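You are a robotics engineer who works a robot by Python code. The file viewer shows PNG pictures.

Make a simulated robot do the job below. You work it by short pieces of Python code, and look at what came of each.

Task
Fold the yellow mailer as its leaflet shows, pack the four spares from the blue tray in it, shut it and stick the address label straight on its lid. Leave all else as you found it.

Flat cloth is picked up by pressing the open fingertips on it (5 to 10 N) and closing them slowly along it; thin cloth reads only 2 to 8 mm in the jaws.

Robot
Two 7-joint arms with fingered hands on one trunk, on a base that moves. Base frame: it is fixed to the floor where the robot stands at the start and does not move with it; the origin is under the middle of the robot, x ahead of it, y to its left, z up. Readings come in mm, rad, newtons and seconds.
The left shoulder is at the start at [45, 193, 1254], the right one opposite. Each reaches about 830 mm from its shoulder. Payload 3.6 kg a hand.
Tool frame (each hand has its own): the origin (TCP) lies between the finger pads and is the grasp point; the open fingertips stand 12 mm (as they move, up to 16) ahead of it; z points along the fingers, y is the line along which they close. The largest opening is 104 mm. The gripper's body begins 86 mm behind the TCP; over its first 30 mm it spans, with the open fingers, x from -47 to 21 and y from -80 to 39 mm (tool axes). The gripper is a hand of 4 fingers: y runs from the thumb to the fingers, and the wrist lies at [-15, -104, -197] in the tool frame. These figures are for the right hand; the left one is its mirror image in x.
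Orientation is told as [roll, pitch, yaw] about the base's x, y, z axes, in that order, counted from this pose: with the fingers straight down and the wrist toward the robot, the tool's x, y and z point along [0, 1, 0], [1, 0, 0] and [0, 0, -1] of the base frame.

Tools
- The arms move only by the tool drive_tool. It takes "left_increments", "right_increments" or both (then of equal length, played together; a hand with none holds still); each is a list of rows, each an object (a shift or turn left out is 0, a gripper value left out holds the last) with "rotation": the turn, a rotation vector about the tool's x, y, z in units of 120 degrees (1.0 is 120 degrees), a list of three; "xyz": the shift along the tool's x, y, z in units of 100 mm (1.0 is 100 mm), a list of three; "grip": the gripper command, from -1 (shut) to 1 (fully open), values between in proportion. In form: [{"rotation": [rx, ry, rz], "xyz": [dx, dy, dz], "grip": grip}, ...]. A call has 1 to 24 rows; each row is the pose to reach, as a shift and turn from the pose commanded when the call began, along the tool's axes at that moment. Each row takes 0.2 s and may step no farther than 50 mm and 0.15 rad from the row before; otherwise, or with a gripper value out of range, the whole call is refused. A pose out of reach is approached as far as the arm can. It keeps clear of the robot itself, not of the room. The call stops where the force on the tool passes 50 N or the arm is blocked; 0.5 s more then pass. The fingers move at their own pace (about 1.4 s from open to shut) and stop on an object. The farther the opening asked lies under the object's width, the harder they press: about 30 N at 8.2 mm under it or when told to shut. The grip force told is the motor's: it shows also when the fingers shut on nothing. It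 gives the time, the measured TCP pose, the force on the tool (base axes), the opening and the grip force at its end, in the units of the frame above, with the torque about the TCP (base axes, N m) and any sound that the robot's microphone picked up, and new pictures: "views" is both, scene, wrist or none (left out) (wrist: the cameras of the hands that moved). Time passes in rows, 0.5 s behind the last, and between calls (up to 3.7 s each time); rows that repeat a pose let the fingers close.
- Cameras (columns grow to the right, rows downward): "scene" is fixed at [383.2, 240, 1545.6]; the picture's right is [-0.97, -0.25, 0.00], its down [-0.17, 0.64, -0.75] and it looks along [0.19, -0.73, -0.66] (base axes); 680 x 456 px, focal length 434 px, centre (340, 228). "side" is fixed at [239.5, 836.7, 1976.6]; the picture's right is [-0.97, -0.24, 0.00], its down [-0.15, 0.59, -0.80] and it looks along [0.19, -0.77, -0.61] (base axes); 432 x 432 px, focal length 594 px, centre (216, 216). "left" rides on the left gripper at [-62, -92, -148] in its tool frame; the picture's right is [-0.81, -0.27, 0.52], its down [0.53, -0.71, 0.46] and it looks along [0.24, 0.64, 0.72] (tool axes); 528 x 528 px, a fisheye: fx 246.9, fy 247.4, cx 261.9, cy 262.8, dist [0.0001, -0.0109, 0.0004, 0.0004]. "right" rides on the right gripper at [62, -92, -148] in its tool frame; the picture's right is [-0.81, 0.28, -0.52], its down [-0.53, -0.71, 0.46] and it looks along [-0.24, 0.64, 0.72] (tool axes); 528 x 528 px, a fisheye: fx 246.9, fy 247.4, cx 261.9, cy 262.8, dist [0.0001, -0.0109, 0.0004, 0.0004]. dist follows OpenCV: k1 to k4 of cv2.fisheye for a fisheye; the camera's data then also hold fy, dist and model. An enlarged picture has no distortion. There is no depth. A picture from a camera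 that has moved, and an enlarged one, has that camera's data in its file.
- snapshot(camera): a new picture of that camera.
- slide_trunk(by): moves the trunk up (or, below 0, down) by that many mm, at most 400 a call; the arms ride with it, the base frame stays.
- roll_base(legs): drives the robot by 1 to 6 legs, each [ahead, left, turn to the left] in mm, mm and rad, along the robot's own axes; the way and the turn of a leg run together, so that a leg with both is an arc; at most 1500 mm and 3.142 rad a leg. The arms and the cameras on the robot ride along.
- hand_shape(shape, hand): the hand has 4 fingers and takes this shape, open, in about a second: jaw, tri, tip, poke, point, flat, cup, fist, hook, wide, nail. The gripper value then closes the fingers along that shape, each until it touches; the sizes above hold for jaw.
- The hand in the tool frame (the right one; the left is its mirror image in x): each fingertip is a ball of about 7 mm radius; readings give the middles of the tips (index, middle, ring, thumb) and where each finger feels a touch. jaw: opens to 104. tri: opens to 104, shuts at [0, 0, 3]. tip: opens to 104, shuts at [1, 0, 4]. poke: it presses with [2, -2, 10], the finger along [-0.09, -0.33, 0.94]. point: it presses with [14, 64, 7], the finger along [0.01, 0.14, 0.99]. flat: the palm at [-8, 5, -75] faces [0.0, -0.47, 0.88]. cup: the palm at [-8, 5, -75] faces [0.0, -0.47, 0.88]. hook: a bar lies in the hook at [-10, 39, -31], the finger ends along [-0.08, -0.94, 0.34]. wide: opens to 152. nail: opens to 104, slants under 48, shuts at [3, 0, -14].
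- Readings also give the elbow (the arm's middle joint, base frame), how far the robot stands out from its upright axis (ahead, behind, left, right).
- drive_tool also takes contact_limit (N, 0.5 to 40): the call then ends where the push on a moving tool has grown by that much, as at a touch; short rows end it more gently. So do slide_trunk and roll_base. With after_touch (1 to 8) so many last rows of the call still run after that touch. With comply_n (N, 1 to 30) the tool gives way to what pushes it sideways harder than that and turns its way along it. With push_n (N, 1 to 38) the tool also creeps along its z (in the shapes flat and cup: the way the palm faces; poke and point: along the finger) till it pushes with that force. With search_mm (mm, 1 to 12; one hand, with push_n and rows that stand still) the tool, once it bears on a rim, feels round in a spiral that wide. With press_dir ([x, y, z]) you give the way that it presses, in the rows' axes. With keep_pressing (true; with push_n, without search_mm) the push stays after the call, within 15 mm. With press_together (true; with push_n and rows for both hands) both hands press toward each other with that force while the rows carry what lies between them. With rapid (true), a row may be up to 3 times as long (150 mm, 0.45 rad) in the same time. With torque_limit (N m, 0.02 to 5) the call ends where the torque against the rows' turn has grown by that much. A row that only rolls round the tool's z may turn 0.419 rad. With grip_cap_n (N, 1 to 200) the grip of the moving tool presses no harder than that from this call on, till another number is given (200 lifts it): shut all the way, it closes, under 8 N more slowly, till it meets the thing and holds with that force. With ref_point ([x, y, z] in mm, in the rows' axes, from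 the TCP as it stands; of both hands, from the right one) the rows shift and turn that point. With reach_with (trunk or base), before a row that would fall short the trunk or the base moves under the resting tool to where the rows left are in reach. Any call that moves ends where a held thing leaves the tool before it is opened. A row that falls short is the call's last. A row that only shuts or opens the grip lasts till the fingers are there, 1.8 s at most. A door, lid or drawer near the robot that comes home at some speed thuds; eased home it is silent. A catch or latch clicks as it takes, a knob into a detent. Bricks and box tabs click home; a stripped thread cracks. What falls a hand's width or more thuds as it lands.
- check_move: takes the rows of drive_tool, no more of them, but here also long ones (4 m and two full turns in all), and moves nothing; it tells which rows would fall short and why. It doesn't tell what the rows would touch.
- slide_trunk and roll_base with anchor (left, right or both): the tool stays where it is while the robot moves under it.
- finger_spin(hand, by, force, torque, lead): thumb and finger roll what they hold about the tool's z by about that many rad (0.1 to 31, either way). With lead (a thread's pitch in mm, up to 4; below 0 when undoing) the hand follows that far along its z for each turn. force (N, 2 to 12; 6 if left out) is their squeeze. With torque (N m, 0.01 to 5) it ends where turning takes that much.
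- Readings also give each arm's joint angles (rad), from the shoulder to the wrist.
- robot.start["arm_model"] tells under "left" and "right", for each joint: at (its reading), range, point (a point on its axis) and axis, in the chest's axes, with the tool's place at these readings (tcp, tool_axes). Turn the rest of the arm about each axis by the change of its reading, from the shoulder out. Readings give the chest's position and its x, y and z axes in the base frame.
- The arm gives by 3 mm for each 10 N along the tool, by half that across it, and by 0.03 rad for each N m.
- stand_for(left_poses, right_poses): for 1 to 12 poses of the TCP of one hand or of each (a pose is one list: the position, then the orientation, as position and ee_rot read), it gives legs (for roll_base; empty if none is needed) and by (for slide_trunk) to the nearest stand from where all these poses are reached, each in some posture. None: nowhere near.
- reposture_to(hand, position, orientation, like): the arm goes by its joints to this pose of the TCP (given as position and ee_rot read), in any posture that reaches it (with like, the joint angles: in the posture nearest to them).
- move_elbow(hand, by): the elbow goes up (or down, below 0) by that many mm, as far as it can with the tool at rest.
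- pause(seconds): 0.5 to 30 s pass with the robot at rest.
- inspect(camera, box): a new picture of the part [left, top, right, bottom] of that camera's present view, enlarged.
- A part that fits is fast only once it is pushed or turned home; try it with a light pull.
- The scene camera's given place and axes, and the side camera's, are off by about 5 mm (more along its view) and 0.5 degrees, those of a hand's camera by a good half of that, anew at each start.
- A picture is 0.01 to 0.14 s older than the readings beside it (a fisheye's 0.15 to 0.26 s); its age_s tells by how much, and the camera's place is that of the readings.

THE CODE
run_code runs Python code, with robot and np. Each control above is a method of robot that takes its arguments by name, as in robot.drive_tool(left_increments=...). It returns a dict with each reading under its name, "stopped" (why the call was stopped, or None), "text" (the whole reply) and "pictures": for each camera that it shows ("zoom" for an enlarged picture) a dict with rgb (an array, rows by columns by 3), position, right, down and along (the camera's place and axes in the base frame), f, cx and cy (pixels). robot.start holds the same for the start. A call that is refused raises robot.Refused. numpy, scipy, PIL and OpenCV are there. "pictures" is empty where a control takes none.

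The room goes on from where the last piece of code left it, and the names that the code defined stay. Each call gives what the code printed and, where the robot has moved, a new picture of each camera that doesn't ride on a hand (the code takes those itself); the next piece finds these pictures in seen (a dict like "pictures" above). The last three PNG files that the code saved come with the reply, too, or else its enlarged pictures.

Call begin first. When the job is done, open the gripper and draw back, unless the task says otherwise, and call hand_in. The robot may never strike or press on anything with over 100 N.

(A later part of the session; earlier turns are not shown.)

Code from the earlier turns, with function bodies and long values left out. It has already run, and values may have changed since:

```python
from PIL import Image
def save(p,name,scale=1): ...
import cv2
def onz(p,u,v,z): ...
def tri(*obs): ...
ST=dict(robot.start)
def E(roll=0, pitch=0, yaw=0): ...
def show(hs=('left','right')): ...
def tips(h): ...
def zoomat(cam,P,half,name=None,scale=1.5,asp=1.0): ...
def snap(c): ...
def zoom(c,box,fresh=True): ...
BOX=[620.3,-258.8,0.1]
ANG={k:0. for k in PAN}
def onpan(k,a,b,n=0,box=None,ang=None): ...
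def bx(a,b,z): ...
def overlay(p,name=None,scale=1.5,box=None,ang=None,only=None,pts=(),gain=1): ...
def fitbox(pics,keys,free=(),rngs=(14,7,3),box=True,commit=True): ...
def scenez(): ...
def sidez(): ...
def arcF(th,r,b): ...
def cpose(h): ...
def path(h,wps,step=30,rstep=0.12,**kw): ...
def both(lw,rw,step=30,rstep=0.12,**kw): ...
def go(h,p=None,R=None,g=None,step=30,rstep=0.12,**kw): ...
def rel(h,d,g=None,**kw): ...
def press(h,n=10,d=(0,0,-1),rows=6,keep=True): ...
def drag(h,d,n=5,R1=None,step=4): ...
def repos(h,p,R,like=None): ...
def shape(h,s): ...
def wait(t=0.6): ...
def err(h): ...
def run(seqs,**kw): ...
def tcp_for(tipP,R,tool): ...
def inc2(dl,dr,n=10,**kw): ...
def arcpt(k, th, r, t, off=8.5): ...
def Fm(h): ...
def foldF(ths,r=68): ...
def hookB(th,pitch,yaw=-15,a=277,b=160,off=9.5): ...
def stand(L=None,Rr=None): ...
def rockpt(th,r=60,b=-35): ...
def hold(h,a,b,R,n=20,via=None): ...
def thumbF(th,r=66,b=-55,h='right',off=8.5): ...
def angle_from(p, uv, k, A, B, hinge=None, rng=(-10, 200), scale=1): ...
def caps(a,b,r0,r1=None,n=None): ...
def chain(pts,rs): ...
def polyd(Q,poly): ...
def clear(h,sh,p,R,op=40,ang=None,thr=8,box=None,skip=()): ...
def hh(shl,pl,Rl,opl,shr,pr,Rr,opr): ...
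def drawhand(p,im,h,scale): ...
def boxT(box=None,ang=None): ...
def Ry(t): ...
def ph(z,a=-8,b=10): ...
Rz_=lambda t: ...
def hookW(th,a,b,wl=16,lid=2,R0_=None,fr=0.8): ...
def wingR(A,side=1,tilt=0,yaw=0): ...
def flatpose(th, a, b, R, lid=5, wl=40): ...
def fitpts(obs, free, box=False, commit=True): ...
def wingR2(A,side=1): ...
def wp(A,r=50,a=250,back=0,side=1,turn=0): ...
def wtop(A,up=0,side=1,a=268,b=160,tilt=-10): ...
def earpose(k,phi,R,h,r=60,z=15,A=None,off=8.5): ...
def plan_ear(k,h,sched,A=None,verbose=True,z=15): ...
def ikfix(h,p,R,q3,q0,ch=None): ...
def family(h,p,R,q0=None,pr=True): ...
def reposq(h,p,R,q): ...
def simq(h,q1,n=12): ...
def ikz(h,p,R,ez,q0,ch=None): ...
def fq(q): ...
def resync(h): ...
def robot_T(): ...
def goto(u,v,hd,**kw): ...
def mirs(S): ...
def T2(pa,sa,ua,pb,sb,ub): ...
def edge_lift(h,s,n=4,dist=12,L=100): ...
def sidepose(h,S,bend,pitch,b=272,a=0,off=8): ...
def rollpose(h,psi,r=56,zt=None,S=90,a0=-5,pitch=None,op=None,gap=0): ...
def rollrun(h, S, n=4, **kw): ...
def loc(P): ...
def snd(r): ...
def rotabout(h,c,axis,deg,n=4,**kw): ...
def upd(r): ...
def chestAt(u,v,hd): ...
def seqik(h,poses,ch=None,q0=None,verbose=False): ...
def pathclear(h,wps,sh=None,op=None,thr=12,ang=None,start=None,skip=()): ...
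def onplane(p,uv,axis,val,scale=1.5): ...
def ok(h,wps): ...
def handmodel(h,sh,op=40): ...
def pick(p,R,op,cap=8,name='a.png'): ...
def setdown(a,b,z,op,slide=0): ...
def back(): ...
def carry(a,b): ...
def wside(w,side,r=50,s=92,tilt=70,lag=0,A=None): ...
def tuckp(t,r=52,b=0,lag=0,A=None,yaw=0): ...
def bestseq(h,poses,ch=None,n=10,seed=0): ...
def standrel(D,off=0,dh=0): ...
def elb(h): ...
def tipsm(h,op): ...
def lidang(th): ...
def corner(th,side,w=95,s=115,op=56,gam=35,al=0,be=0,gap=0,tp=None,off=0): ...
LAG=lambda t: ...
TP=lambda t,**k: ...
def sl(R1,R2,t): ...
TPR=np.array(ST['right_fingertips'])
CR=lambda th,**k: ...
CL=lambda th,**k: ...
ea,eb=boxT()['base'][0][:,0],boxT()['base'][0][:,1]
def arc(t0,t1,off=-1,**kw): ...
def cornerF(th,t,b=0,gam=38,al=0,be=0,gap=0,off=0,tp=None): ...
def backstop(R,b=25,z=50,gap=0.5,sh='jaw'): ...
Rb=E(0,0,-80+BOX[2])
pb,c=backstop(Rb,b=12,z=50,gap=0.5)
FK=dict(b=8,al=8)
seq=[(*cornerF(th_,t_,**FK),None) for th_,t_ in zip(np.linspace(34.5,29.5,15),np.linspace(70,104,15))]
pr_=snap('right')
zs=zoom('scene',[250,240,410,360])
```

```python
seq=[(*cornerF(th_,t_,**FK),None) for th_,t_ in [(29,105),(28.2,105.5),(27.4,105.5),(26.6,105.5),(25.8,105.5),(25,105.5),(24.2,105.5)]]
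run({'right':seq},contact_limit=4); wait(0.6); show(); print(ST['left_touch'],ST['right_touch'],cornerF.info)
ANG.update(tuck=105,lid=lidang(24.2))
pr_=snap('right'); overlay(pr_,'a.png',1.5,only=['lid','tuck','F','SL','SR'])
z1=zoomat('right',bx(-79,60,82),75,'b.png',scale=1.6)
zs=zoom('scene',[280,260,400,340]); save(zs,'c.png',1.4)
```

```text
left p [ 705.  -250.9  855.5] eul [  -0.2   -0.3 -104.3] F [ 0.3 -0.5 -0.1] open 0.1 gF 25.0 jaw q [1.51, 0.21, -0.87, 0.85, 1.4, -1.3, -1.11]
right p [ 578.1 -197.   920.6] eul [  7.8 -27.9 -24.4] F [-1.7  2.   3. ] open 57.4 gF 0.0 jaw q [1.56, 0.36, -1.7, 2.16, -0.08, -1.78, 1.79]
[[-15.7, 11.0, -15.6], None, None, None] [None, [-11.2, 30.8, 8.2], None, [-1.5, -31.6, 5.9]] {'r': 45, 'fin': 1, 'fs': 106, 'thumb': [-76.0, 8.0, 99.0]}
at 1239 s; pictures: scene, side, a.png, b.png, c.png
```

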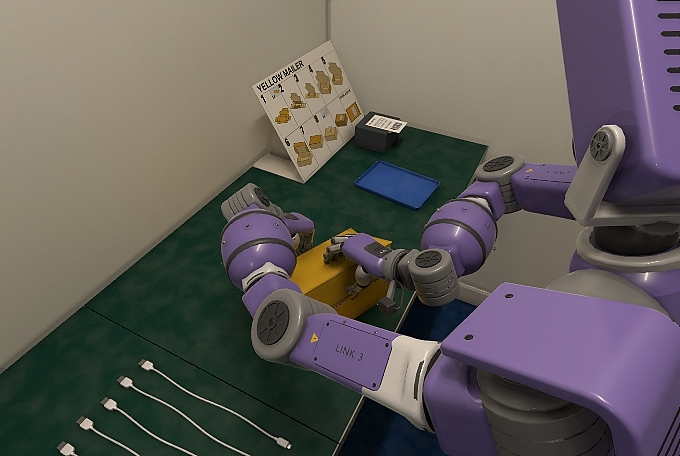

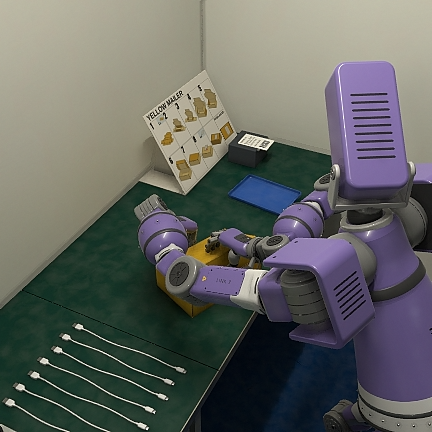

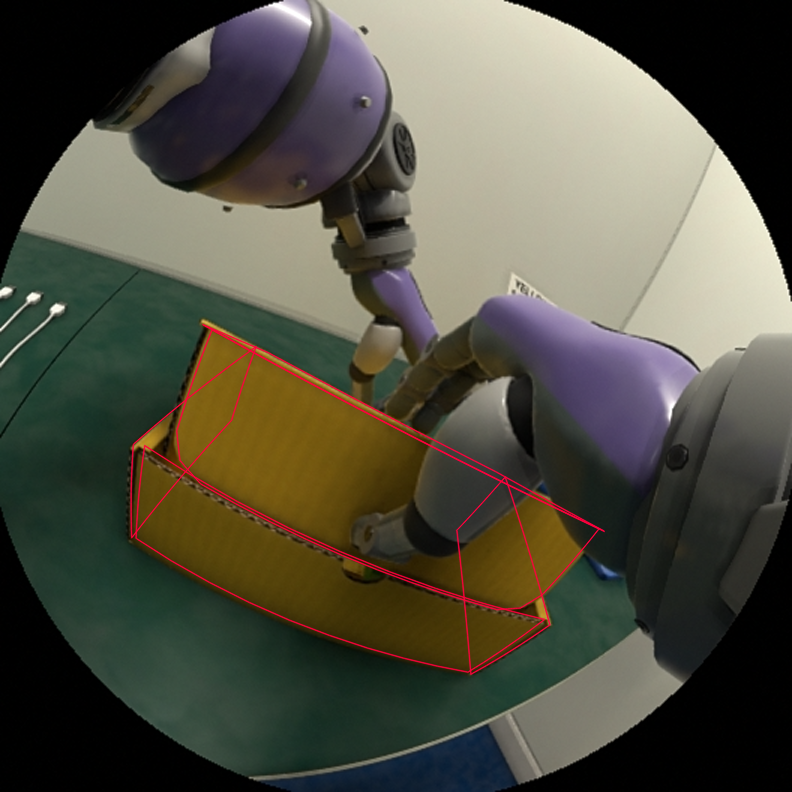

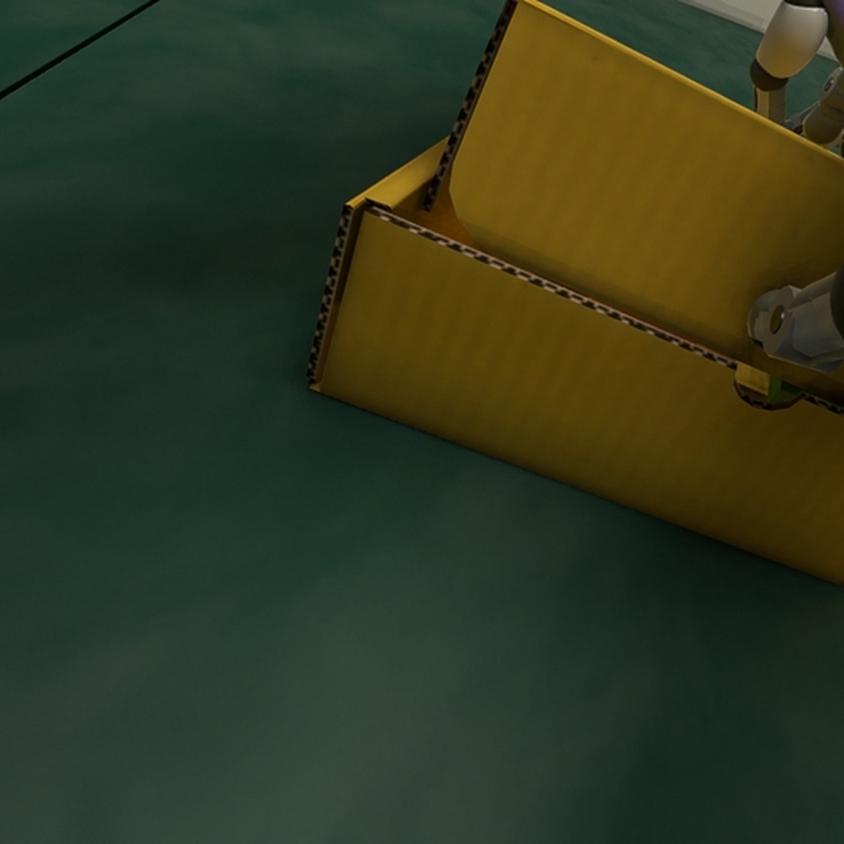

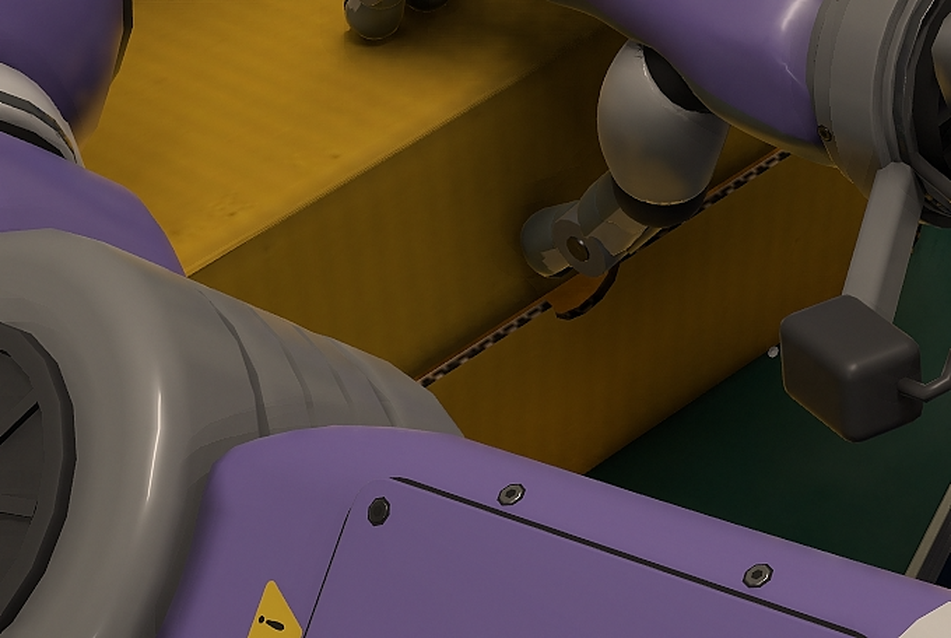

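```python
run({'right':[(*cornerF(th_,t_,**FK),None) for th_,t_ in [(23.3,105),(22.4,104.5),(21.5,104)]]},contact_limit=5); wait(0.5); show('right'); print(ST['right_touch'])
p,R=cpose('right'); tipm=TPR[1]; bm=loc(p+R@tipm)[1]
def lidpress(th,pit,s=106,gap=0):
    Rr=E(8,pit,BOX[2]); return tcp_for(onpan('lid',158+s,bm,-8.3-gap,ang={'lid':lidang(th)}),Rr,tipm),Rr
W=[lidpress(21,-26),lidpress(20,-20),lidpress(19,-13),lidpress(17,-8),lidpress(13,-5),lidpress(9,-4),lidpress(5,-4)]
print([np.round(loc(w_[0]+w_[1]@TPR[3])).tolist() for w_ in W], np.round(W[0][0]-p))
if ok('right',W+[lidpress(-3,-4)]):
    path('right',W,step=3,rstep=0.05,contact_limit=9); wait(0.6); show(); print(ST['left_touch'],ST['right_touch'])
    ANG.update(tuck=94,lid=lidang(5))
    overlay(snap('right'),'a.png',1.5,only=['lid','F','SL','SR']); zs=zoom('scene',[250,230,420,360]); save(zs,'c.png',1.4)
```

```text
right p [ 576.2 -196.8  913.9] eul [  7.9 -30.3 -24.4] F [-1.   1.   2.3] open 56.4 gF 0.1 jaw q [1.54, 0.36, -1.74, 2.15, -0.16, -1.79, 1.81]
[None, [-11.1, 31.3, 6.6], None, [-0.7, -31.3, 7.1]]
[[-80.0, 8.0, 96.0], [-83.0, 8.0, 101.0], [-86.0, 8.0, 108.0], [-88.0, 8.0, 110.0], [-91.0, 8.0, 107.0], [-93.0, 8.0, 101.0], [-95.0, 8.0, 94.0]] [-0.  0.  1.]
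left p [ 705.1 -251.   855.5] eul [  -0.2   -0.3 -104.3] F [ 1.  -1.1 -1. ] open 0.1 gF 25.3 jaw q [1.51, 0.21, -0.87, 0.85, 1.4, -1.3, -1.11]
right p [ 567.4 -192.7  900.2] eul [  7.6  -4.1 -24.1] F [ 0.1 -0.2  2.1] open 55.2 gF 0.1 jaw q [1.55, 0.39, -1.47, 2.09, 0.41, -1.68, 1.68]
[[-15.2, 11.1, -14.5], None, None, None] [None, [-14.8, 34.6, 13.0], None, None]
at 1245 s; pictures: scene, side, a.png, c.png
```

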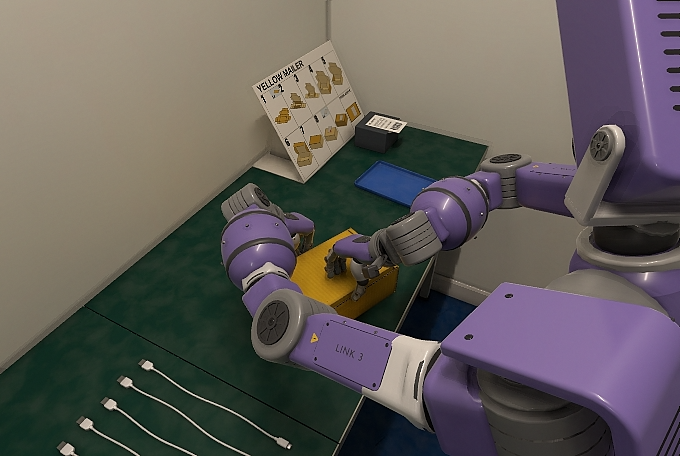

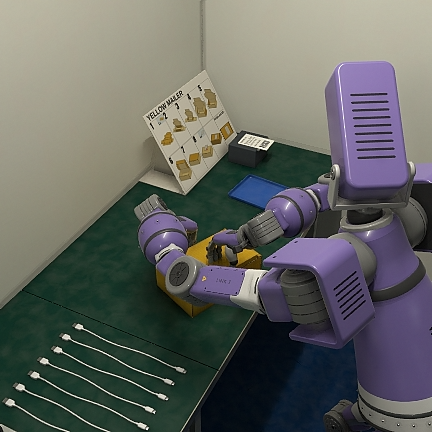

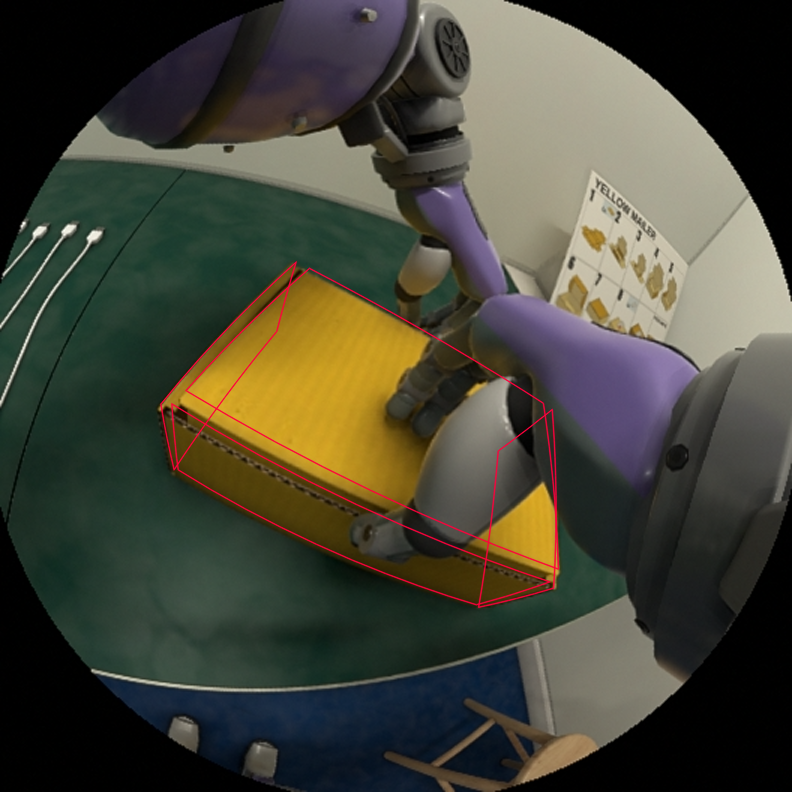

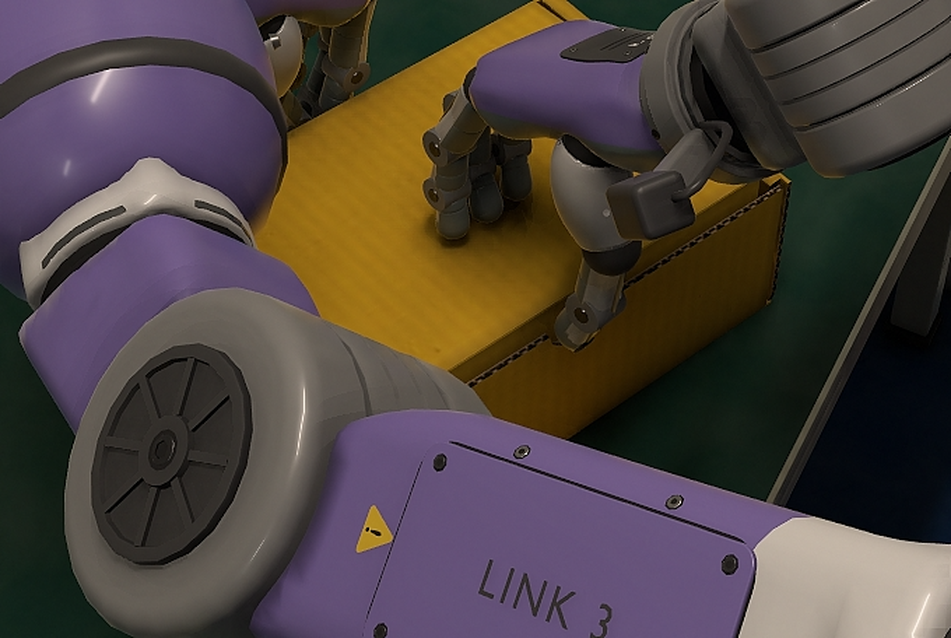

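```python
p,R=cpose('left')
wl=[(p+ea*14,R),(p+ea*14+[0,0,75],R),(bx(20,230,170),E(0,0,-75+BOX[2])),(bx(-30,330,200),E(0,0,-60+BOX[2]))]
if ok('left',wl): print(pathclear('left',wl,thr=8)); path('left',wl[:1],step=5); path('left',wl[1:],step=25)
for th_ in (3,1.5,0,-1,-2,-3,-4):
    go('right',*lidpress(th_,-4),step=2); wait(0.6); print(th_,Fm('right'),np.round(loc(tips('right')[1]),1))
    if Fm('right')[2]>7: break
zs=zoom('scene',[240,225,420,365]); save(zs,'a.png',1.5); save(snap('right'),'b.png',1.5)
```

```text
{}
3 [-0.2 -0.7  4. ] [-24.1  -3.5  91.7]
1.5 [0.8 0.1 3.1] [-23.   -3.9  90.5]
0 [-0.3 -0.5  2.5] [-24.   -3.8  84.9]
-1 [0.5 0.4 1.9] [-24.1  -1.5  84.1]
-2 [0.4 0.8 4.7] [-23.6  -1.5  84.1]
-3 [-0.3 -0.3  6.2] [-22.4  -1.2  83.5]
-4 [-0.3  1.2 11.5] [-24.4  -2.1  83.9]
at 1259 s; pictures: scene, side, a.png, b.png
```

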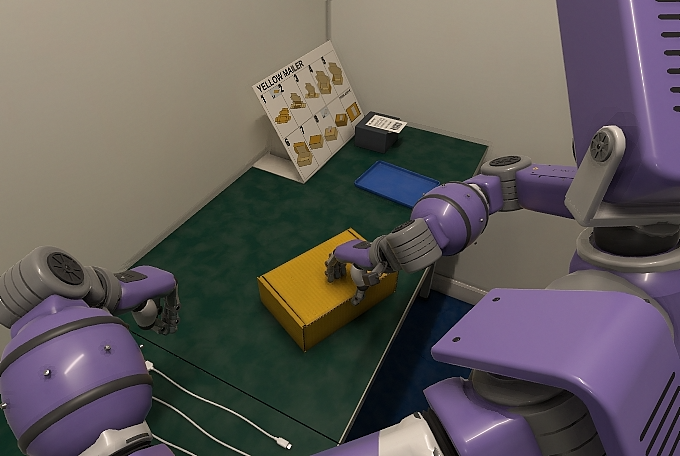

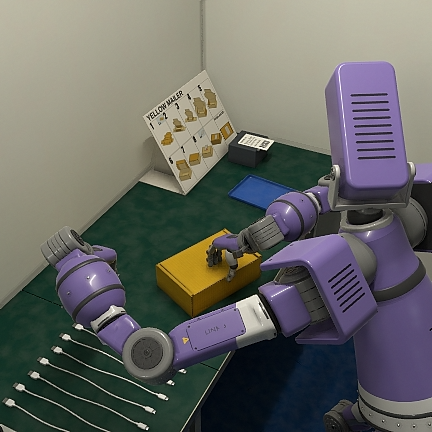

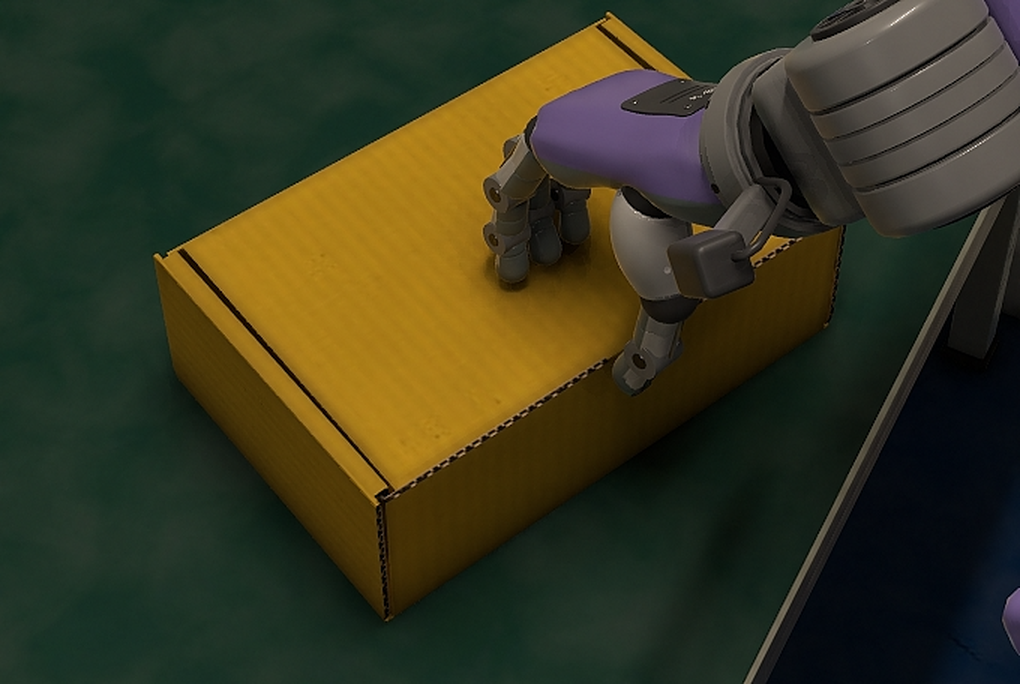

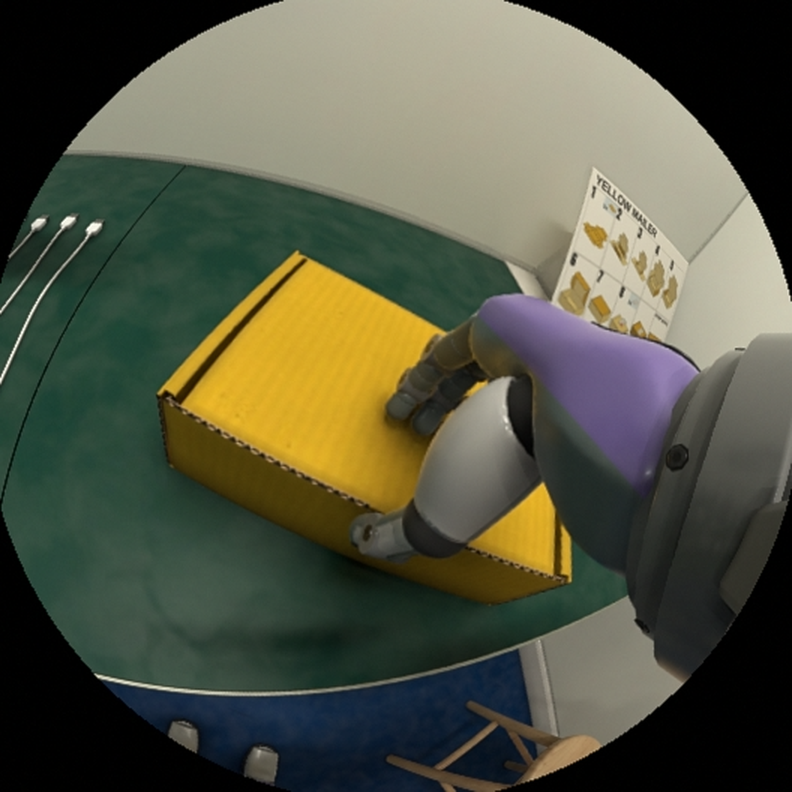

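```python
go('right',*lidpress(-3.2,-4),step=2); wait(30); print(Fm('right')); wait(30); print(Fm('right'))
for dz in (3,3,3,3):
    rel('right',[0,0,dz],step=1.5); wait(0.6); print(Fm('right'),ST['right_touch'],np.round(loc(tips('right')[1]),1))
rel('right',[0,0,40],step=10)
w=[(bx(-20,-120,200),E(15,0,BOX[2]+25)),(bx(0,-260,230),E(15,0,BOX[2]+35))]
if ok('right',w): path('right',w,step=25)
wait(3); show()
ANG.update(lid=lidang(0),tuck=90)
zs=zoom('scene',[240,215,420,365]); save(zs,'a.png',1.5); overlay(zs,'b.png',1.5,only=['lid','F','SL','SR','TL','TR'])
```

```text
[1.  0.5 8.1]
[ 0.1 -0.3  8.8]
[-0.1 -0.3  4.7] [None, [-14.9, 33.9, 12.0], None, None] [-24.8  -1.8  84.1]
[-0.6  0.4 -0.2] None [-23.3  -1.8  85.5]
[ 0.1 -0.1  0.1] None [-23.4  -2.   87.7]
[-0.5  0.4 -0.5] None [-24.1  -2.1  90.1]
left p [ 723.9   88.6 1002.1] eul [ -0.   -0.3 -84.4] F [0.4 0.6 0.6] open 0.1 gF 25.2 jaw q [1.35, 1.06, -0.51, 1.42, 1.71, -1.56, -0.93]
right p [ 511.4 -460.6 1030.4] eul [14.7 -0.1 10.4] F [0.2 0.1 1.1] open 54.9 gF 0.0 jaw q [1.7, 1.26, -1.09, 1.9, 1.7, -1.09, 0.15]
at 1331 s; pictures: scene, side, a.png, b.png
```

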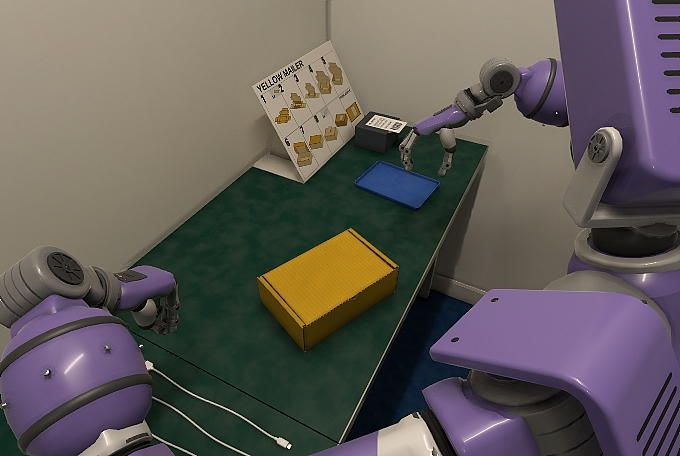

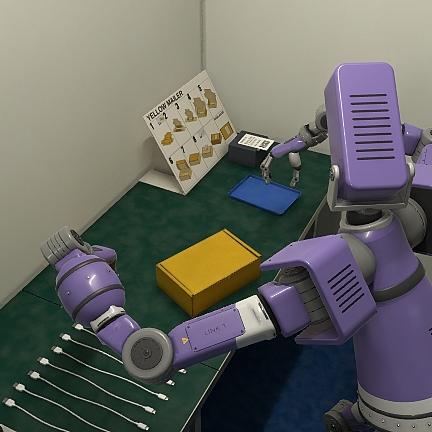

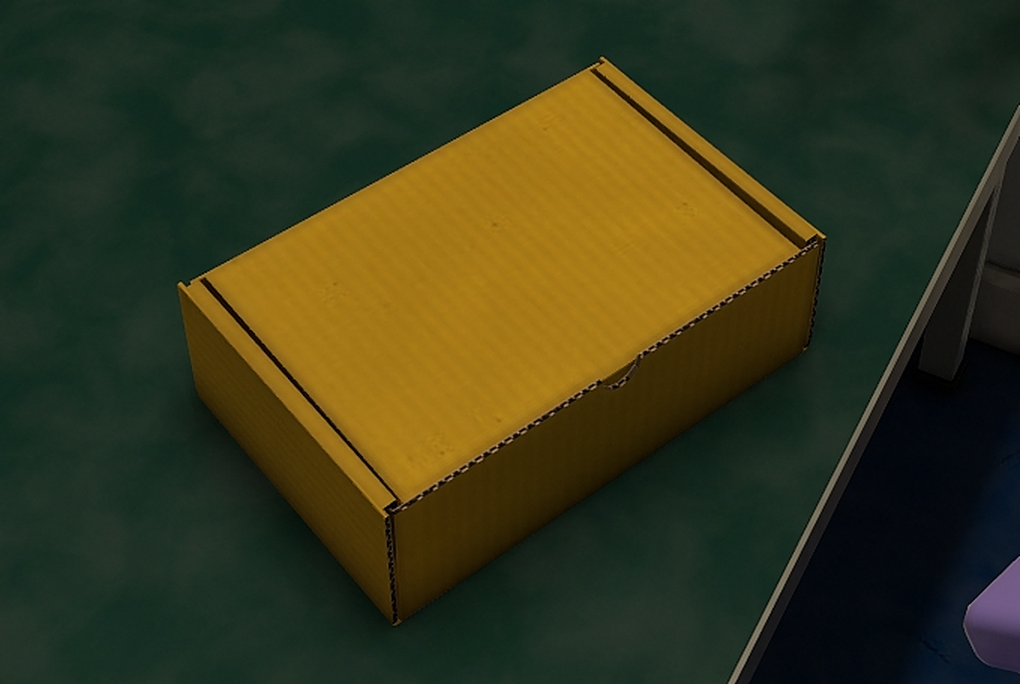

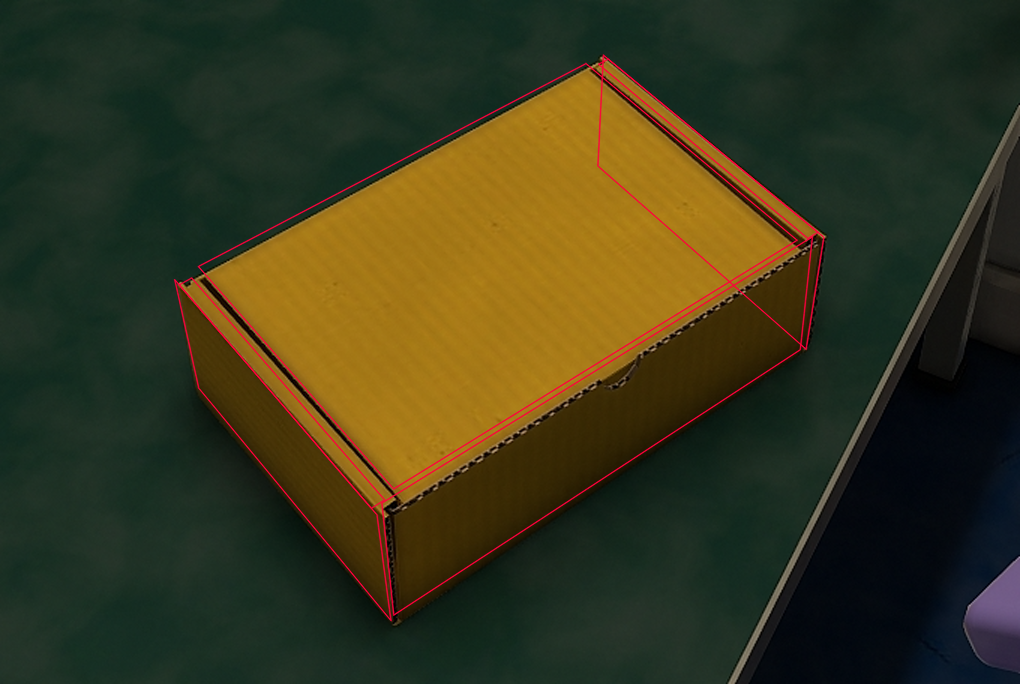

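```python
w=[(np.array([560,-560,1080.]),E(10,-35,-25))]
if ok('right',w): path('right',w,step=25); wait(0.8)
show('right')
pr_=snap('right'); save(pr_,'a.png',1.4)
zl=zoom('scene',[345,100,420,150]); save(zl,'b.png',1.4)
zr=zoomat('right',np.array([775,-860,880.]),110,'c.png',scale=1.6)
```

```text
right p [ 560.1 -560.1 1080.4] eul [  9.7 -34.8 -24.9] F [-0.2 -0.8 -0.2] open 54.9 gF 0.0 jaw q [1.49, 1.45, -1.04, 2.13, 0.47, -0.7, 1.28]
at 1334 s; pictures: scene, side, a.png, b.png, c.png
```

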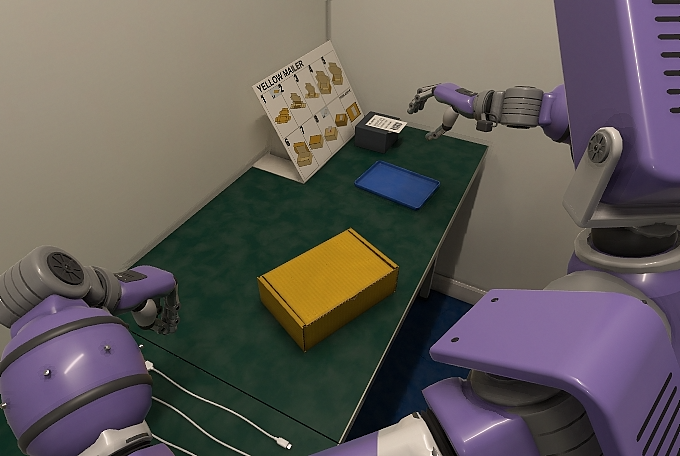

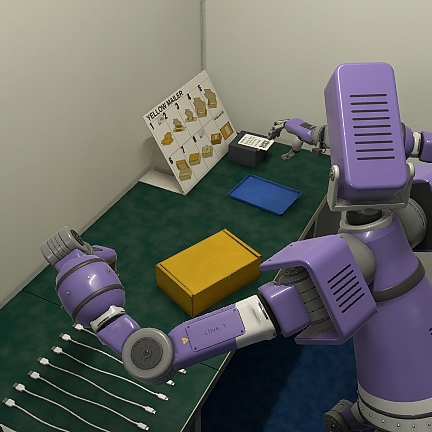

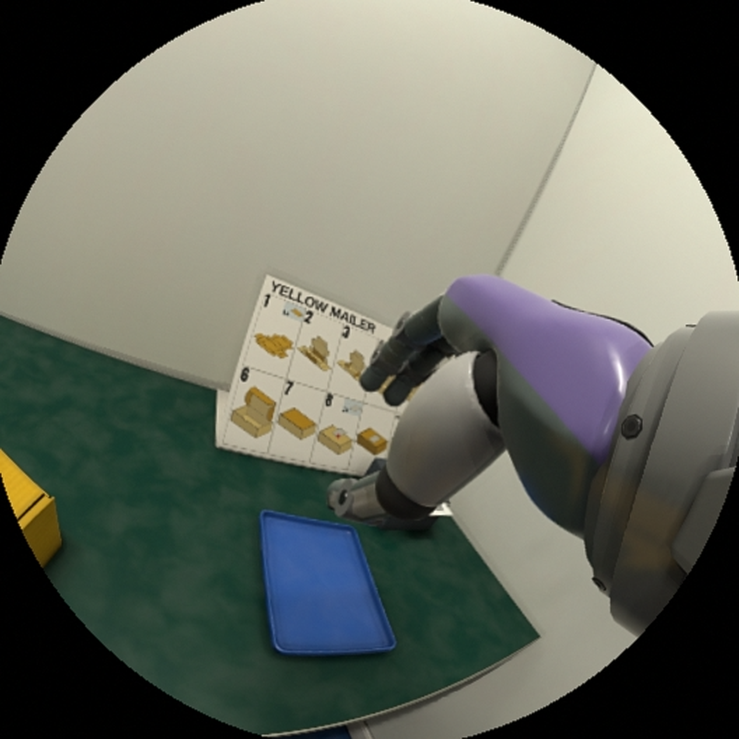

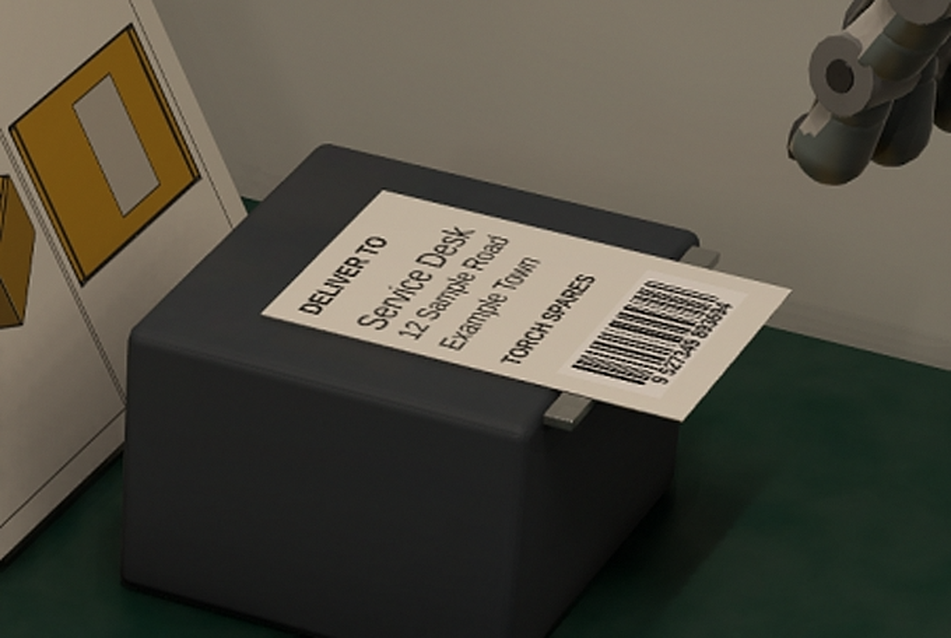

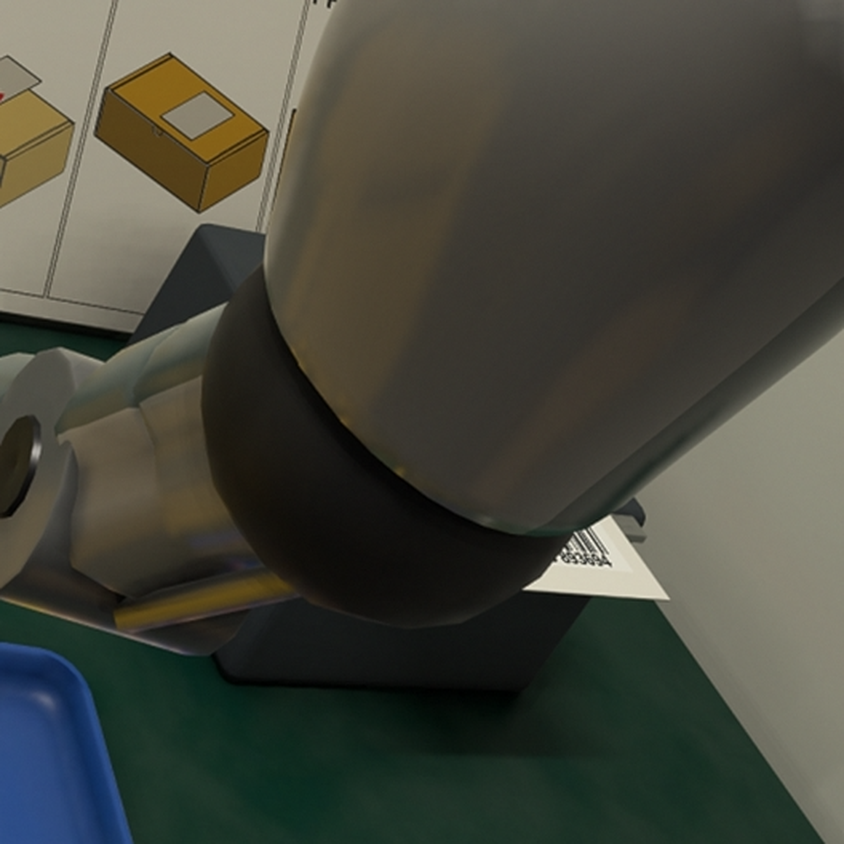

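```python
w=[(np.array([600,-640,1100.]),E(25,-35,-55))]
print(seqik('right',w))
if ok('right',w): path('right',w,step=25); wait(0.8)
show('right')
pr_=snap('right'); save(pr_,'a.png',1.4)
zr=zoomat('right',np.array([790,-860,880.]),100,'c.png',scale=1.8)
zf=zoomat('right',np.array([930,-830,900.]),110,'b.png',scale=1.8)
zl=zoom('scene',[345,100,420,150]); zsd=zoom('side',[220,120,290,175])
```

```text
[(0.0, 0.6, 1127)]
right p [ 600.7 -640.7 1099.5] eul [ 24.5 -35.2 -55. ] F [ 1.2  0.2 -0.1] open 54.9 gF 0.0 jaw q [1.49, 1.26, -0.96, 1.91, 0.3, -0.95, 1.56]
at 1336 s; pictures: scene, side, a.png, c.png, b.png
```

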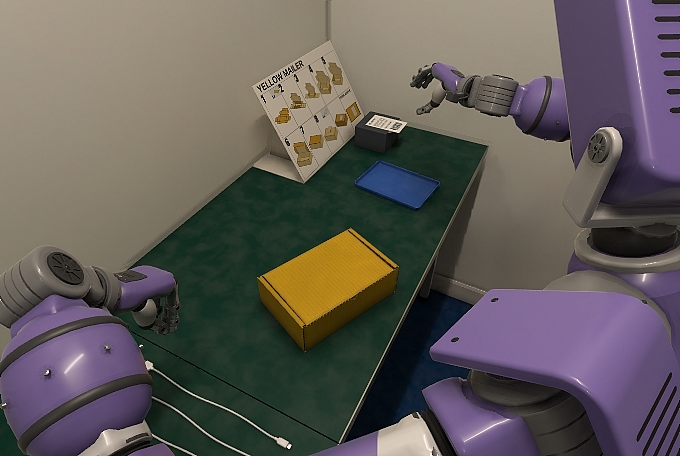

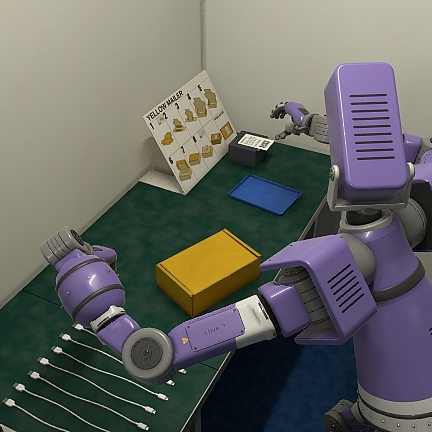

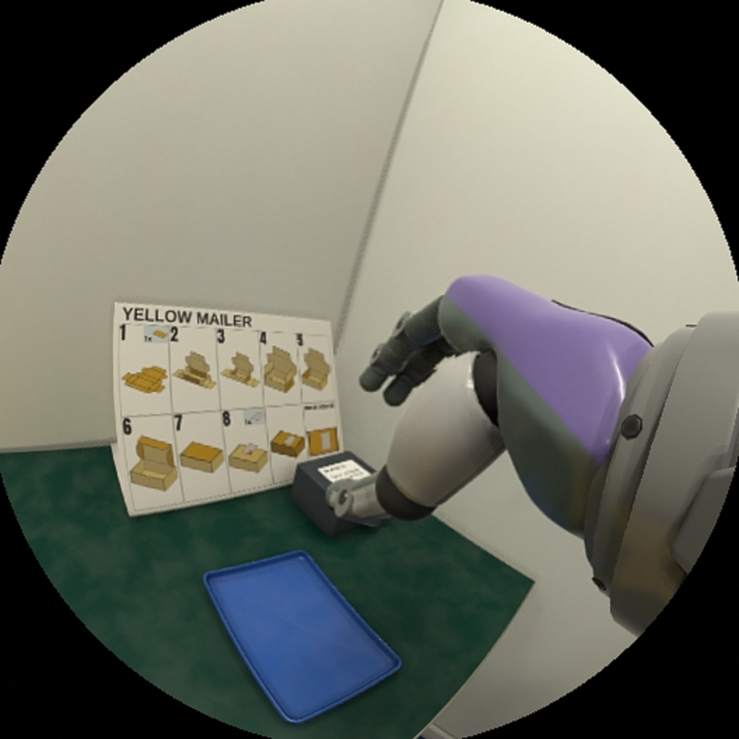

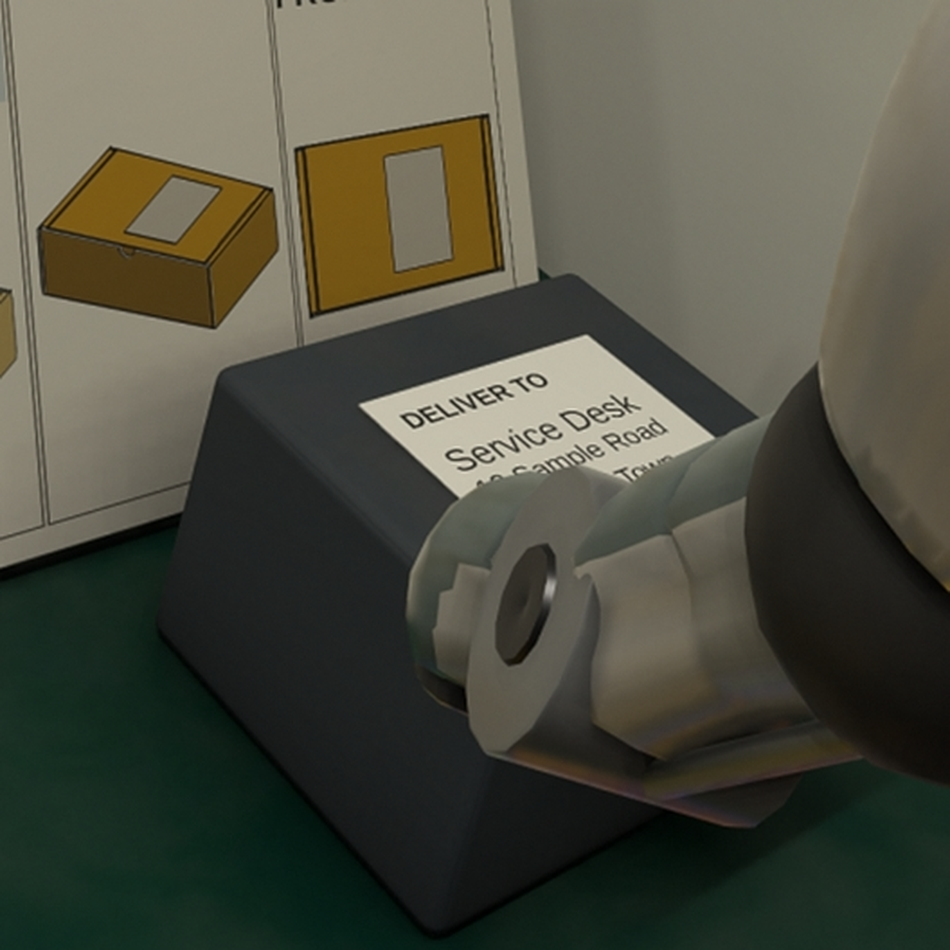

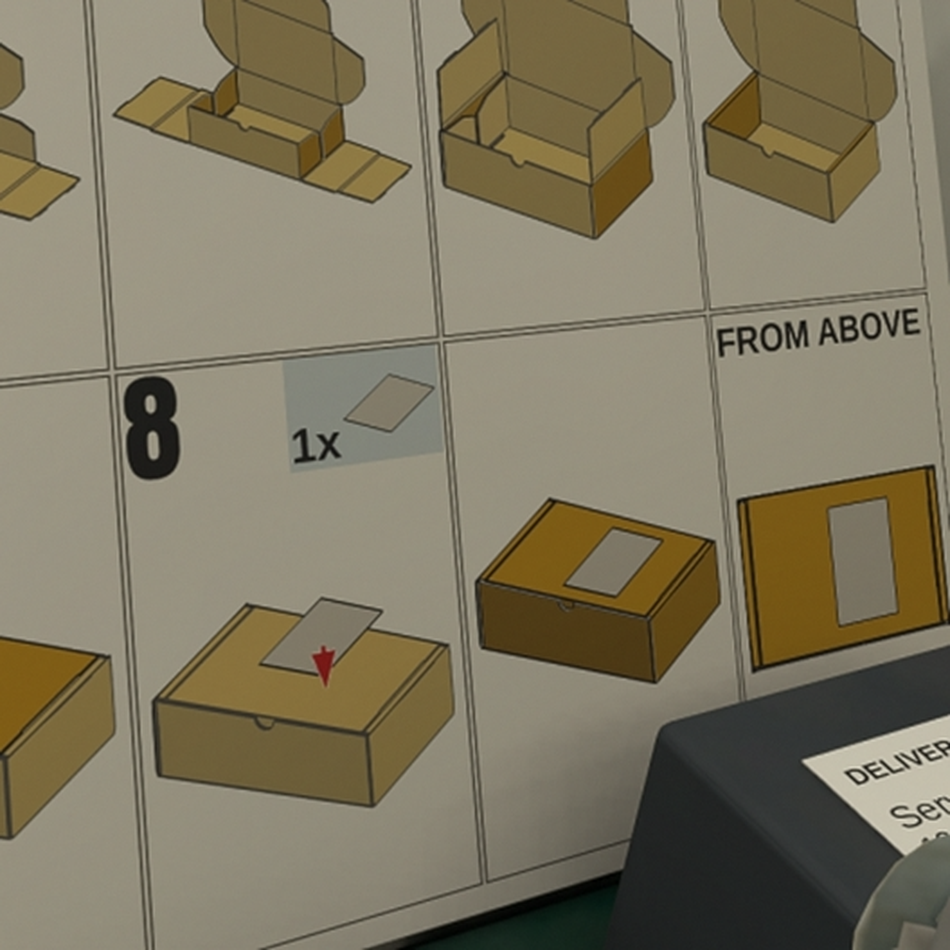

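```python
H=cv2.getPerspectiveTransform(np.float32([(296,148),(489,114),(503,270),(310,318)]),np.float32([(80.5,124.3),(80.5,-124.3),(-80.5,-124.3),(-80.5,124.3)]))
L=cv2.perspectiveTransform(np.float32([[(384,155),(442,145),(454,261),(395,273)]]),H)[0]; print(np.round(L,1),L.mean(0))
def px(u,v,s): return ((u+.5)/s-.5,(v+.5)/s-.5)
cs=[(262,314),(383,191),(792,290),(684,422)]   # far-left, far-right, near-right, near-left in scene zoom (scale 1.4)
for c,r_ in zip(cs[:2],[(359,405),(587,335)]):
    print(tri((zl,*px(*c,1.4)),(zr,*px(*r_,1.8))))
for z_ in (875,880,885,890):
    Q=np.array([onz(zl,*px(*c,1.4),z_) for c in cs]); print(z_,np.round(Q[:,:2]).tolist(),np.round(np.linalg.norm(Q-np.roll(Q,-1,0),axis=1),1),np.degrees(np.arctan2(*(Q[0]-Q[3]+Q[1]-Q[2])[[1,0]])))
Hs=np.array([[0,3.,450],[-3.,0,0],[0,0,1]]); M=np.array([[0,-3.,420],[-3.,0,280],[0,0,1]])@H
im=cv2.warpPerspective(np.array(Image.open('c.png')),M,(840,560),flags=cv2.INTER_CUBIC); Image.fromarray(im).save('a.png'); save(zsd,'b.png',2)
```

```text
[[ 58.6  18.5]
 [ 57.8 -57.2]
 [-59.7 -59.6]
 [-57.6  17.4]] [ -0.2 -20.2]
(array([ 819.9, -843.9,  874.1]), [0.2, 0.2])
(array([ 821.3, -922. ,  872.7]), [0.0, 0.0])
875 [[819.0, -843.0], [820.0, -918.0], [706.0, -918.0], [705.0, -842.0]] [ 75.2 113.6  75.8 114.2] -0.03376165726372689
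880 [[816.0, -834.0], [816.0, -909.0], [703.0, -909.0], [702.0, -834.0]] [ 74.6 112.8  75.3 113.4] -0.03376165726363657
885 [[812.0, -825.0], [812.0, -899.0], [700.0, -900.0], [699.0, -825.0]] [ 74.  111.9  74.7 112.5] -0.033761657263834996
890 [[808.0, -817.0], [808.0, -890.0], [697.0, -891.0], [696.0, -816.0]] [ 73.5 111.1  74.1 111.7] -0.03376165726374411
at 1336 s; pictures: a.png, b.png
```

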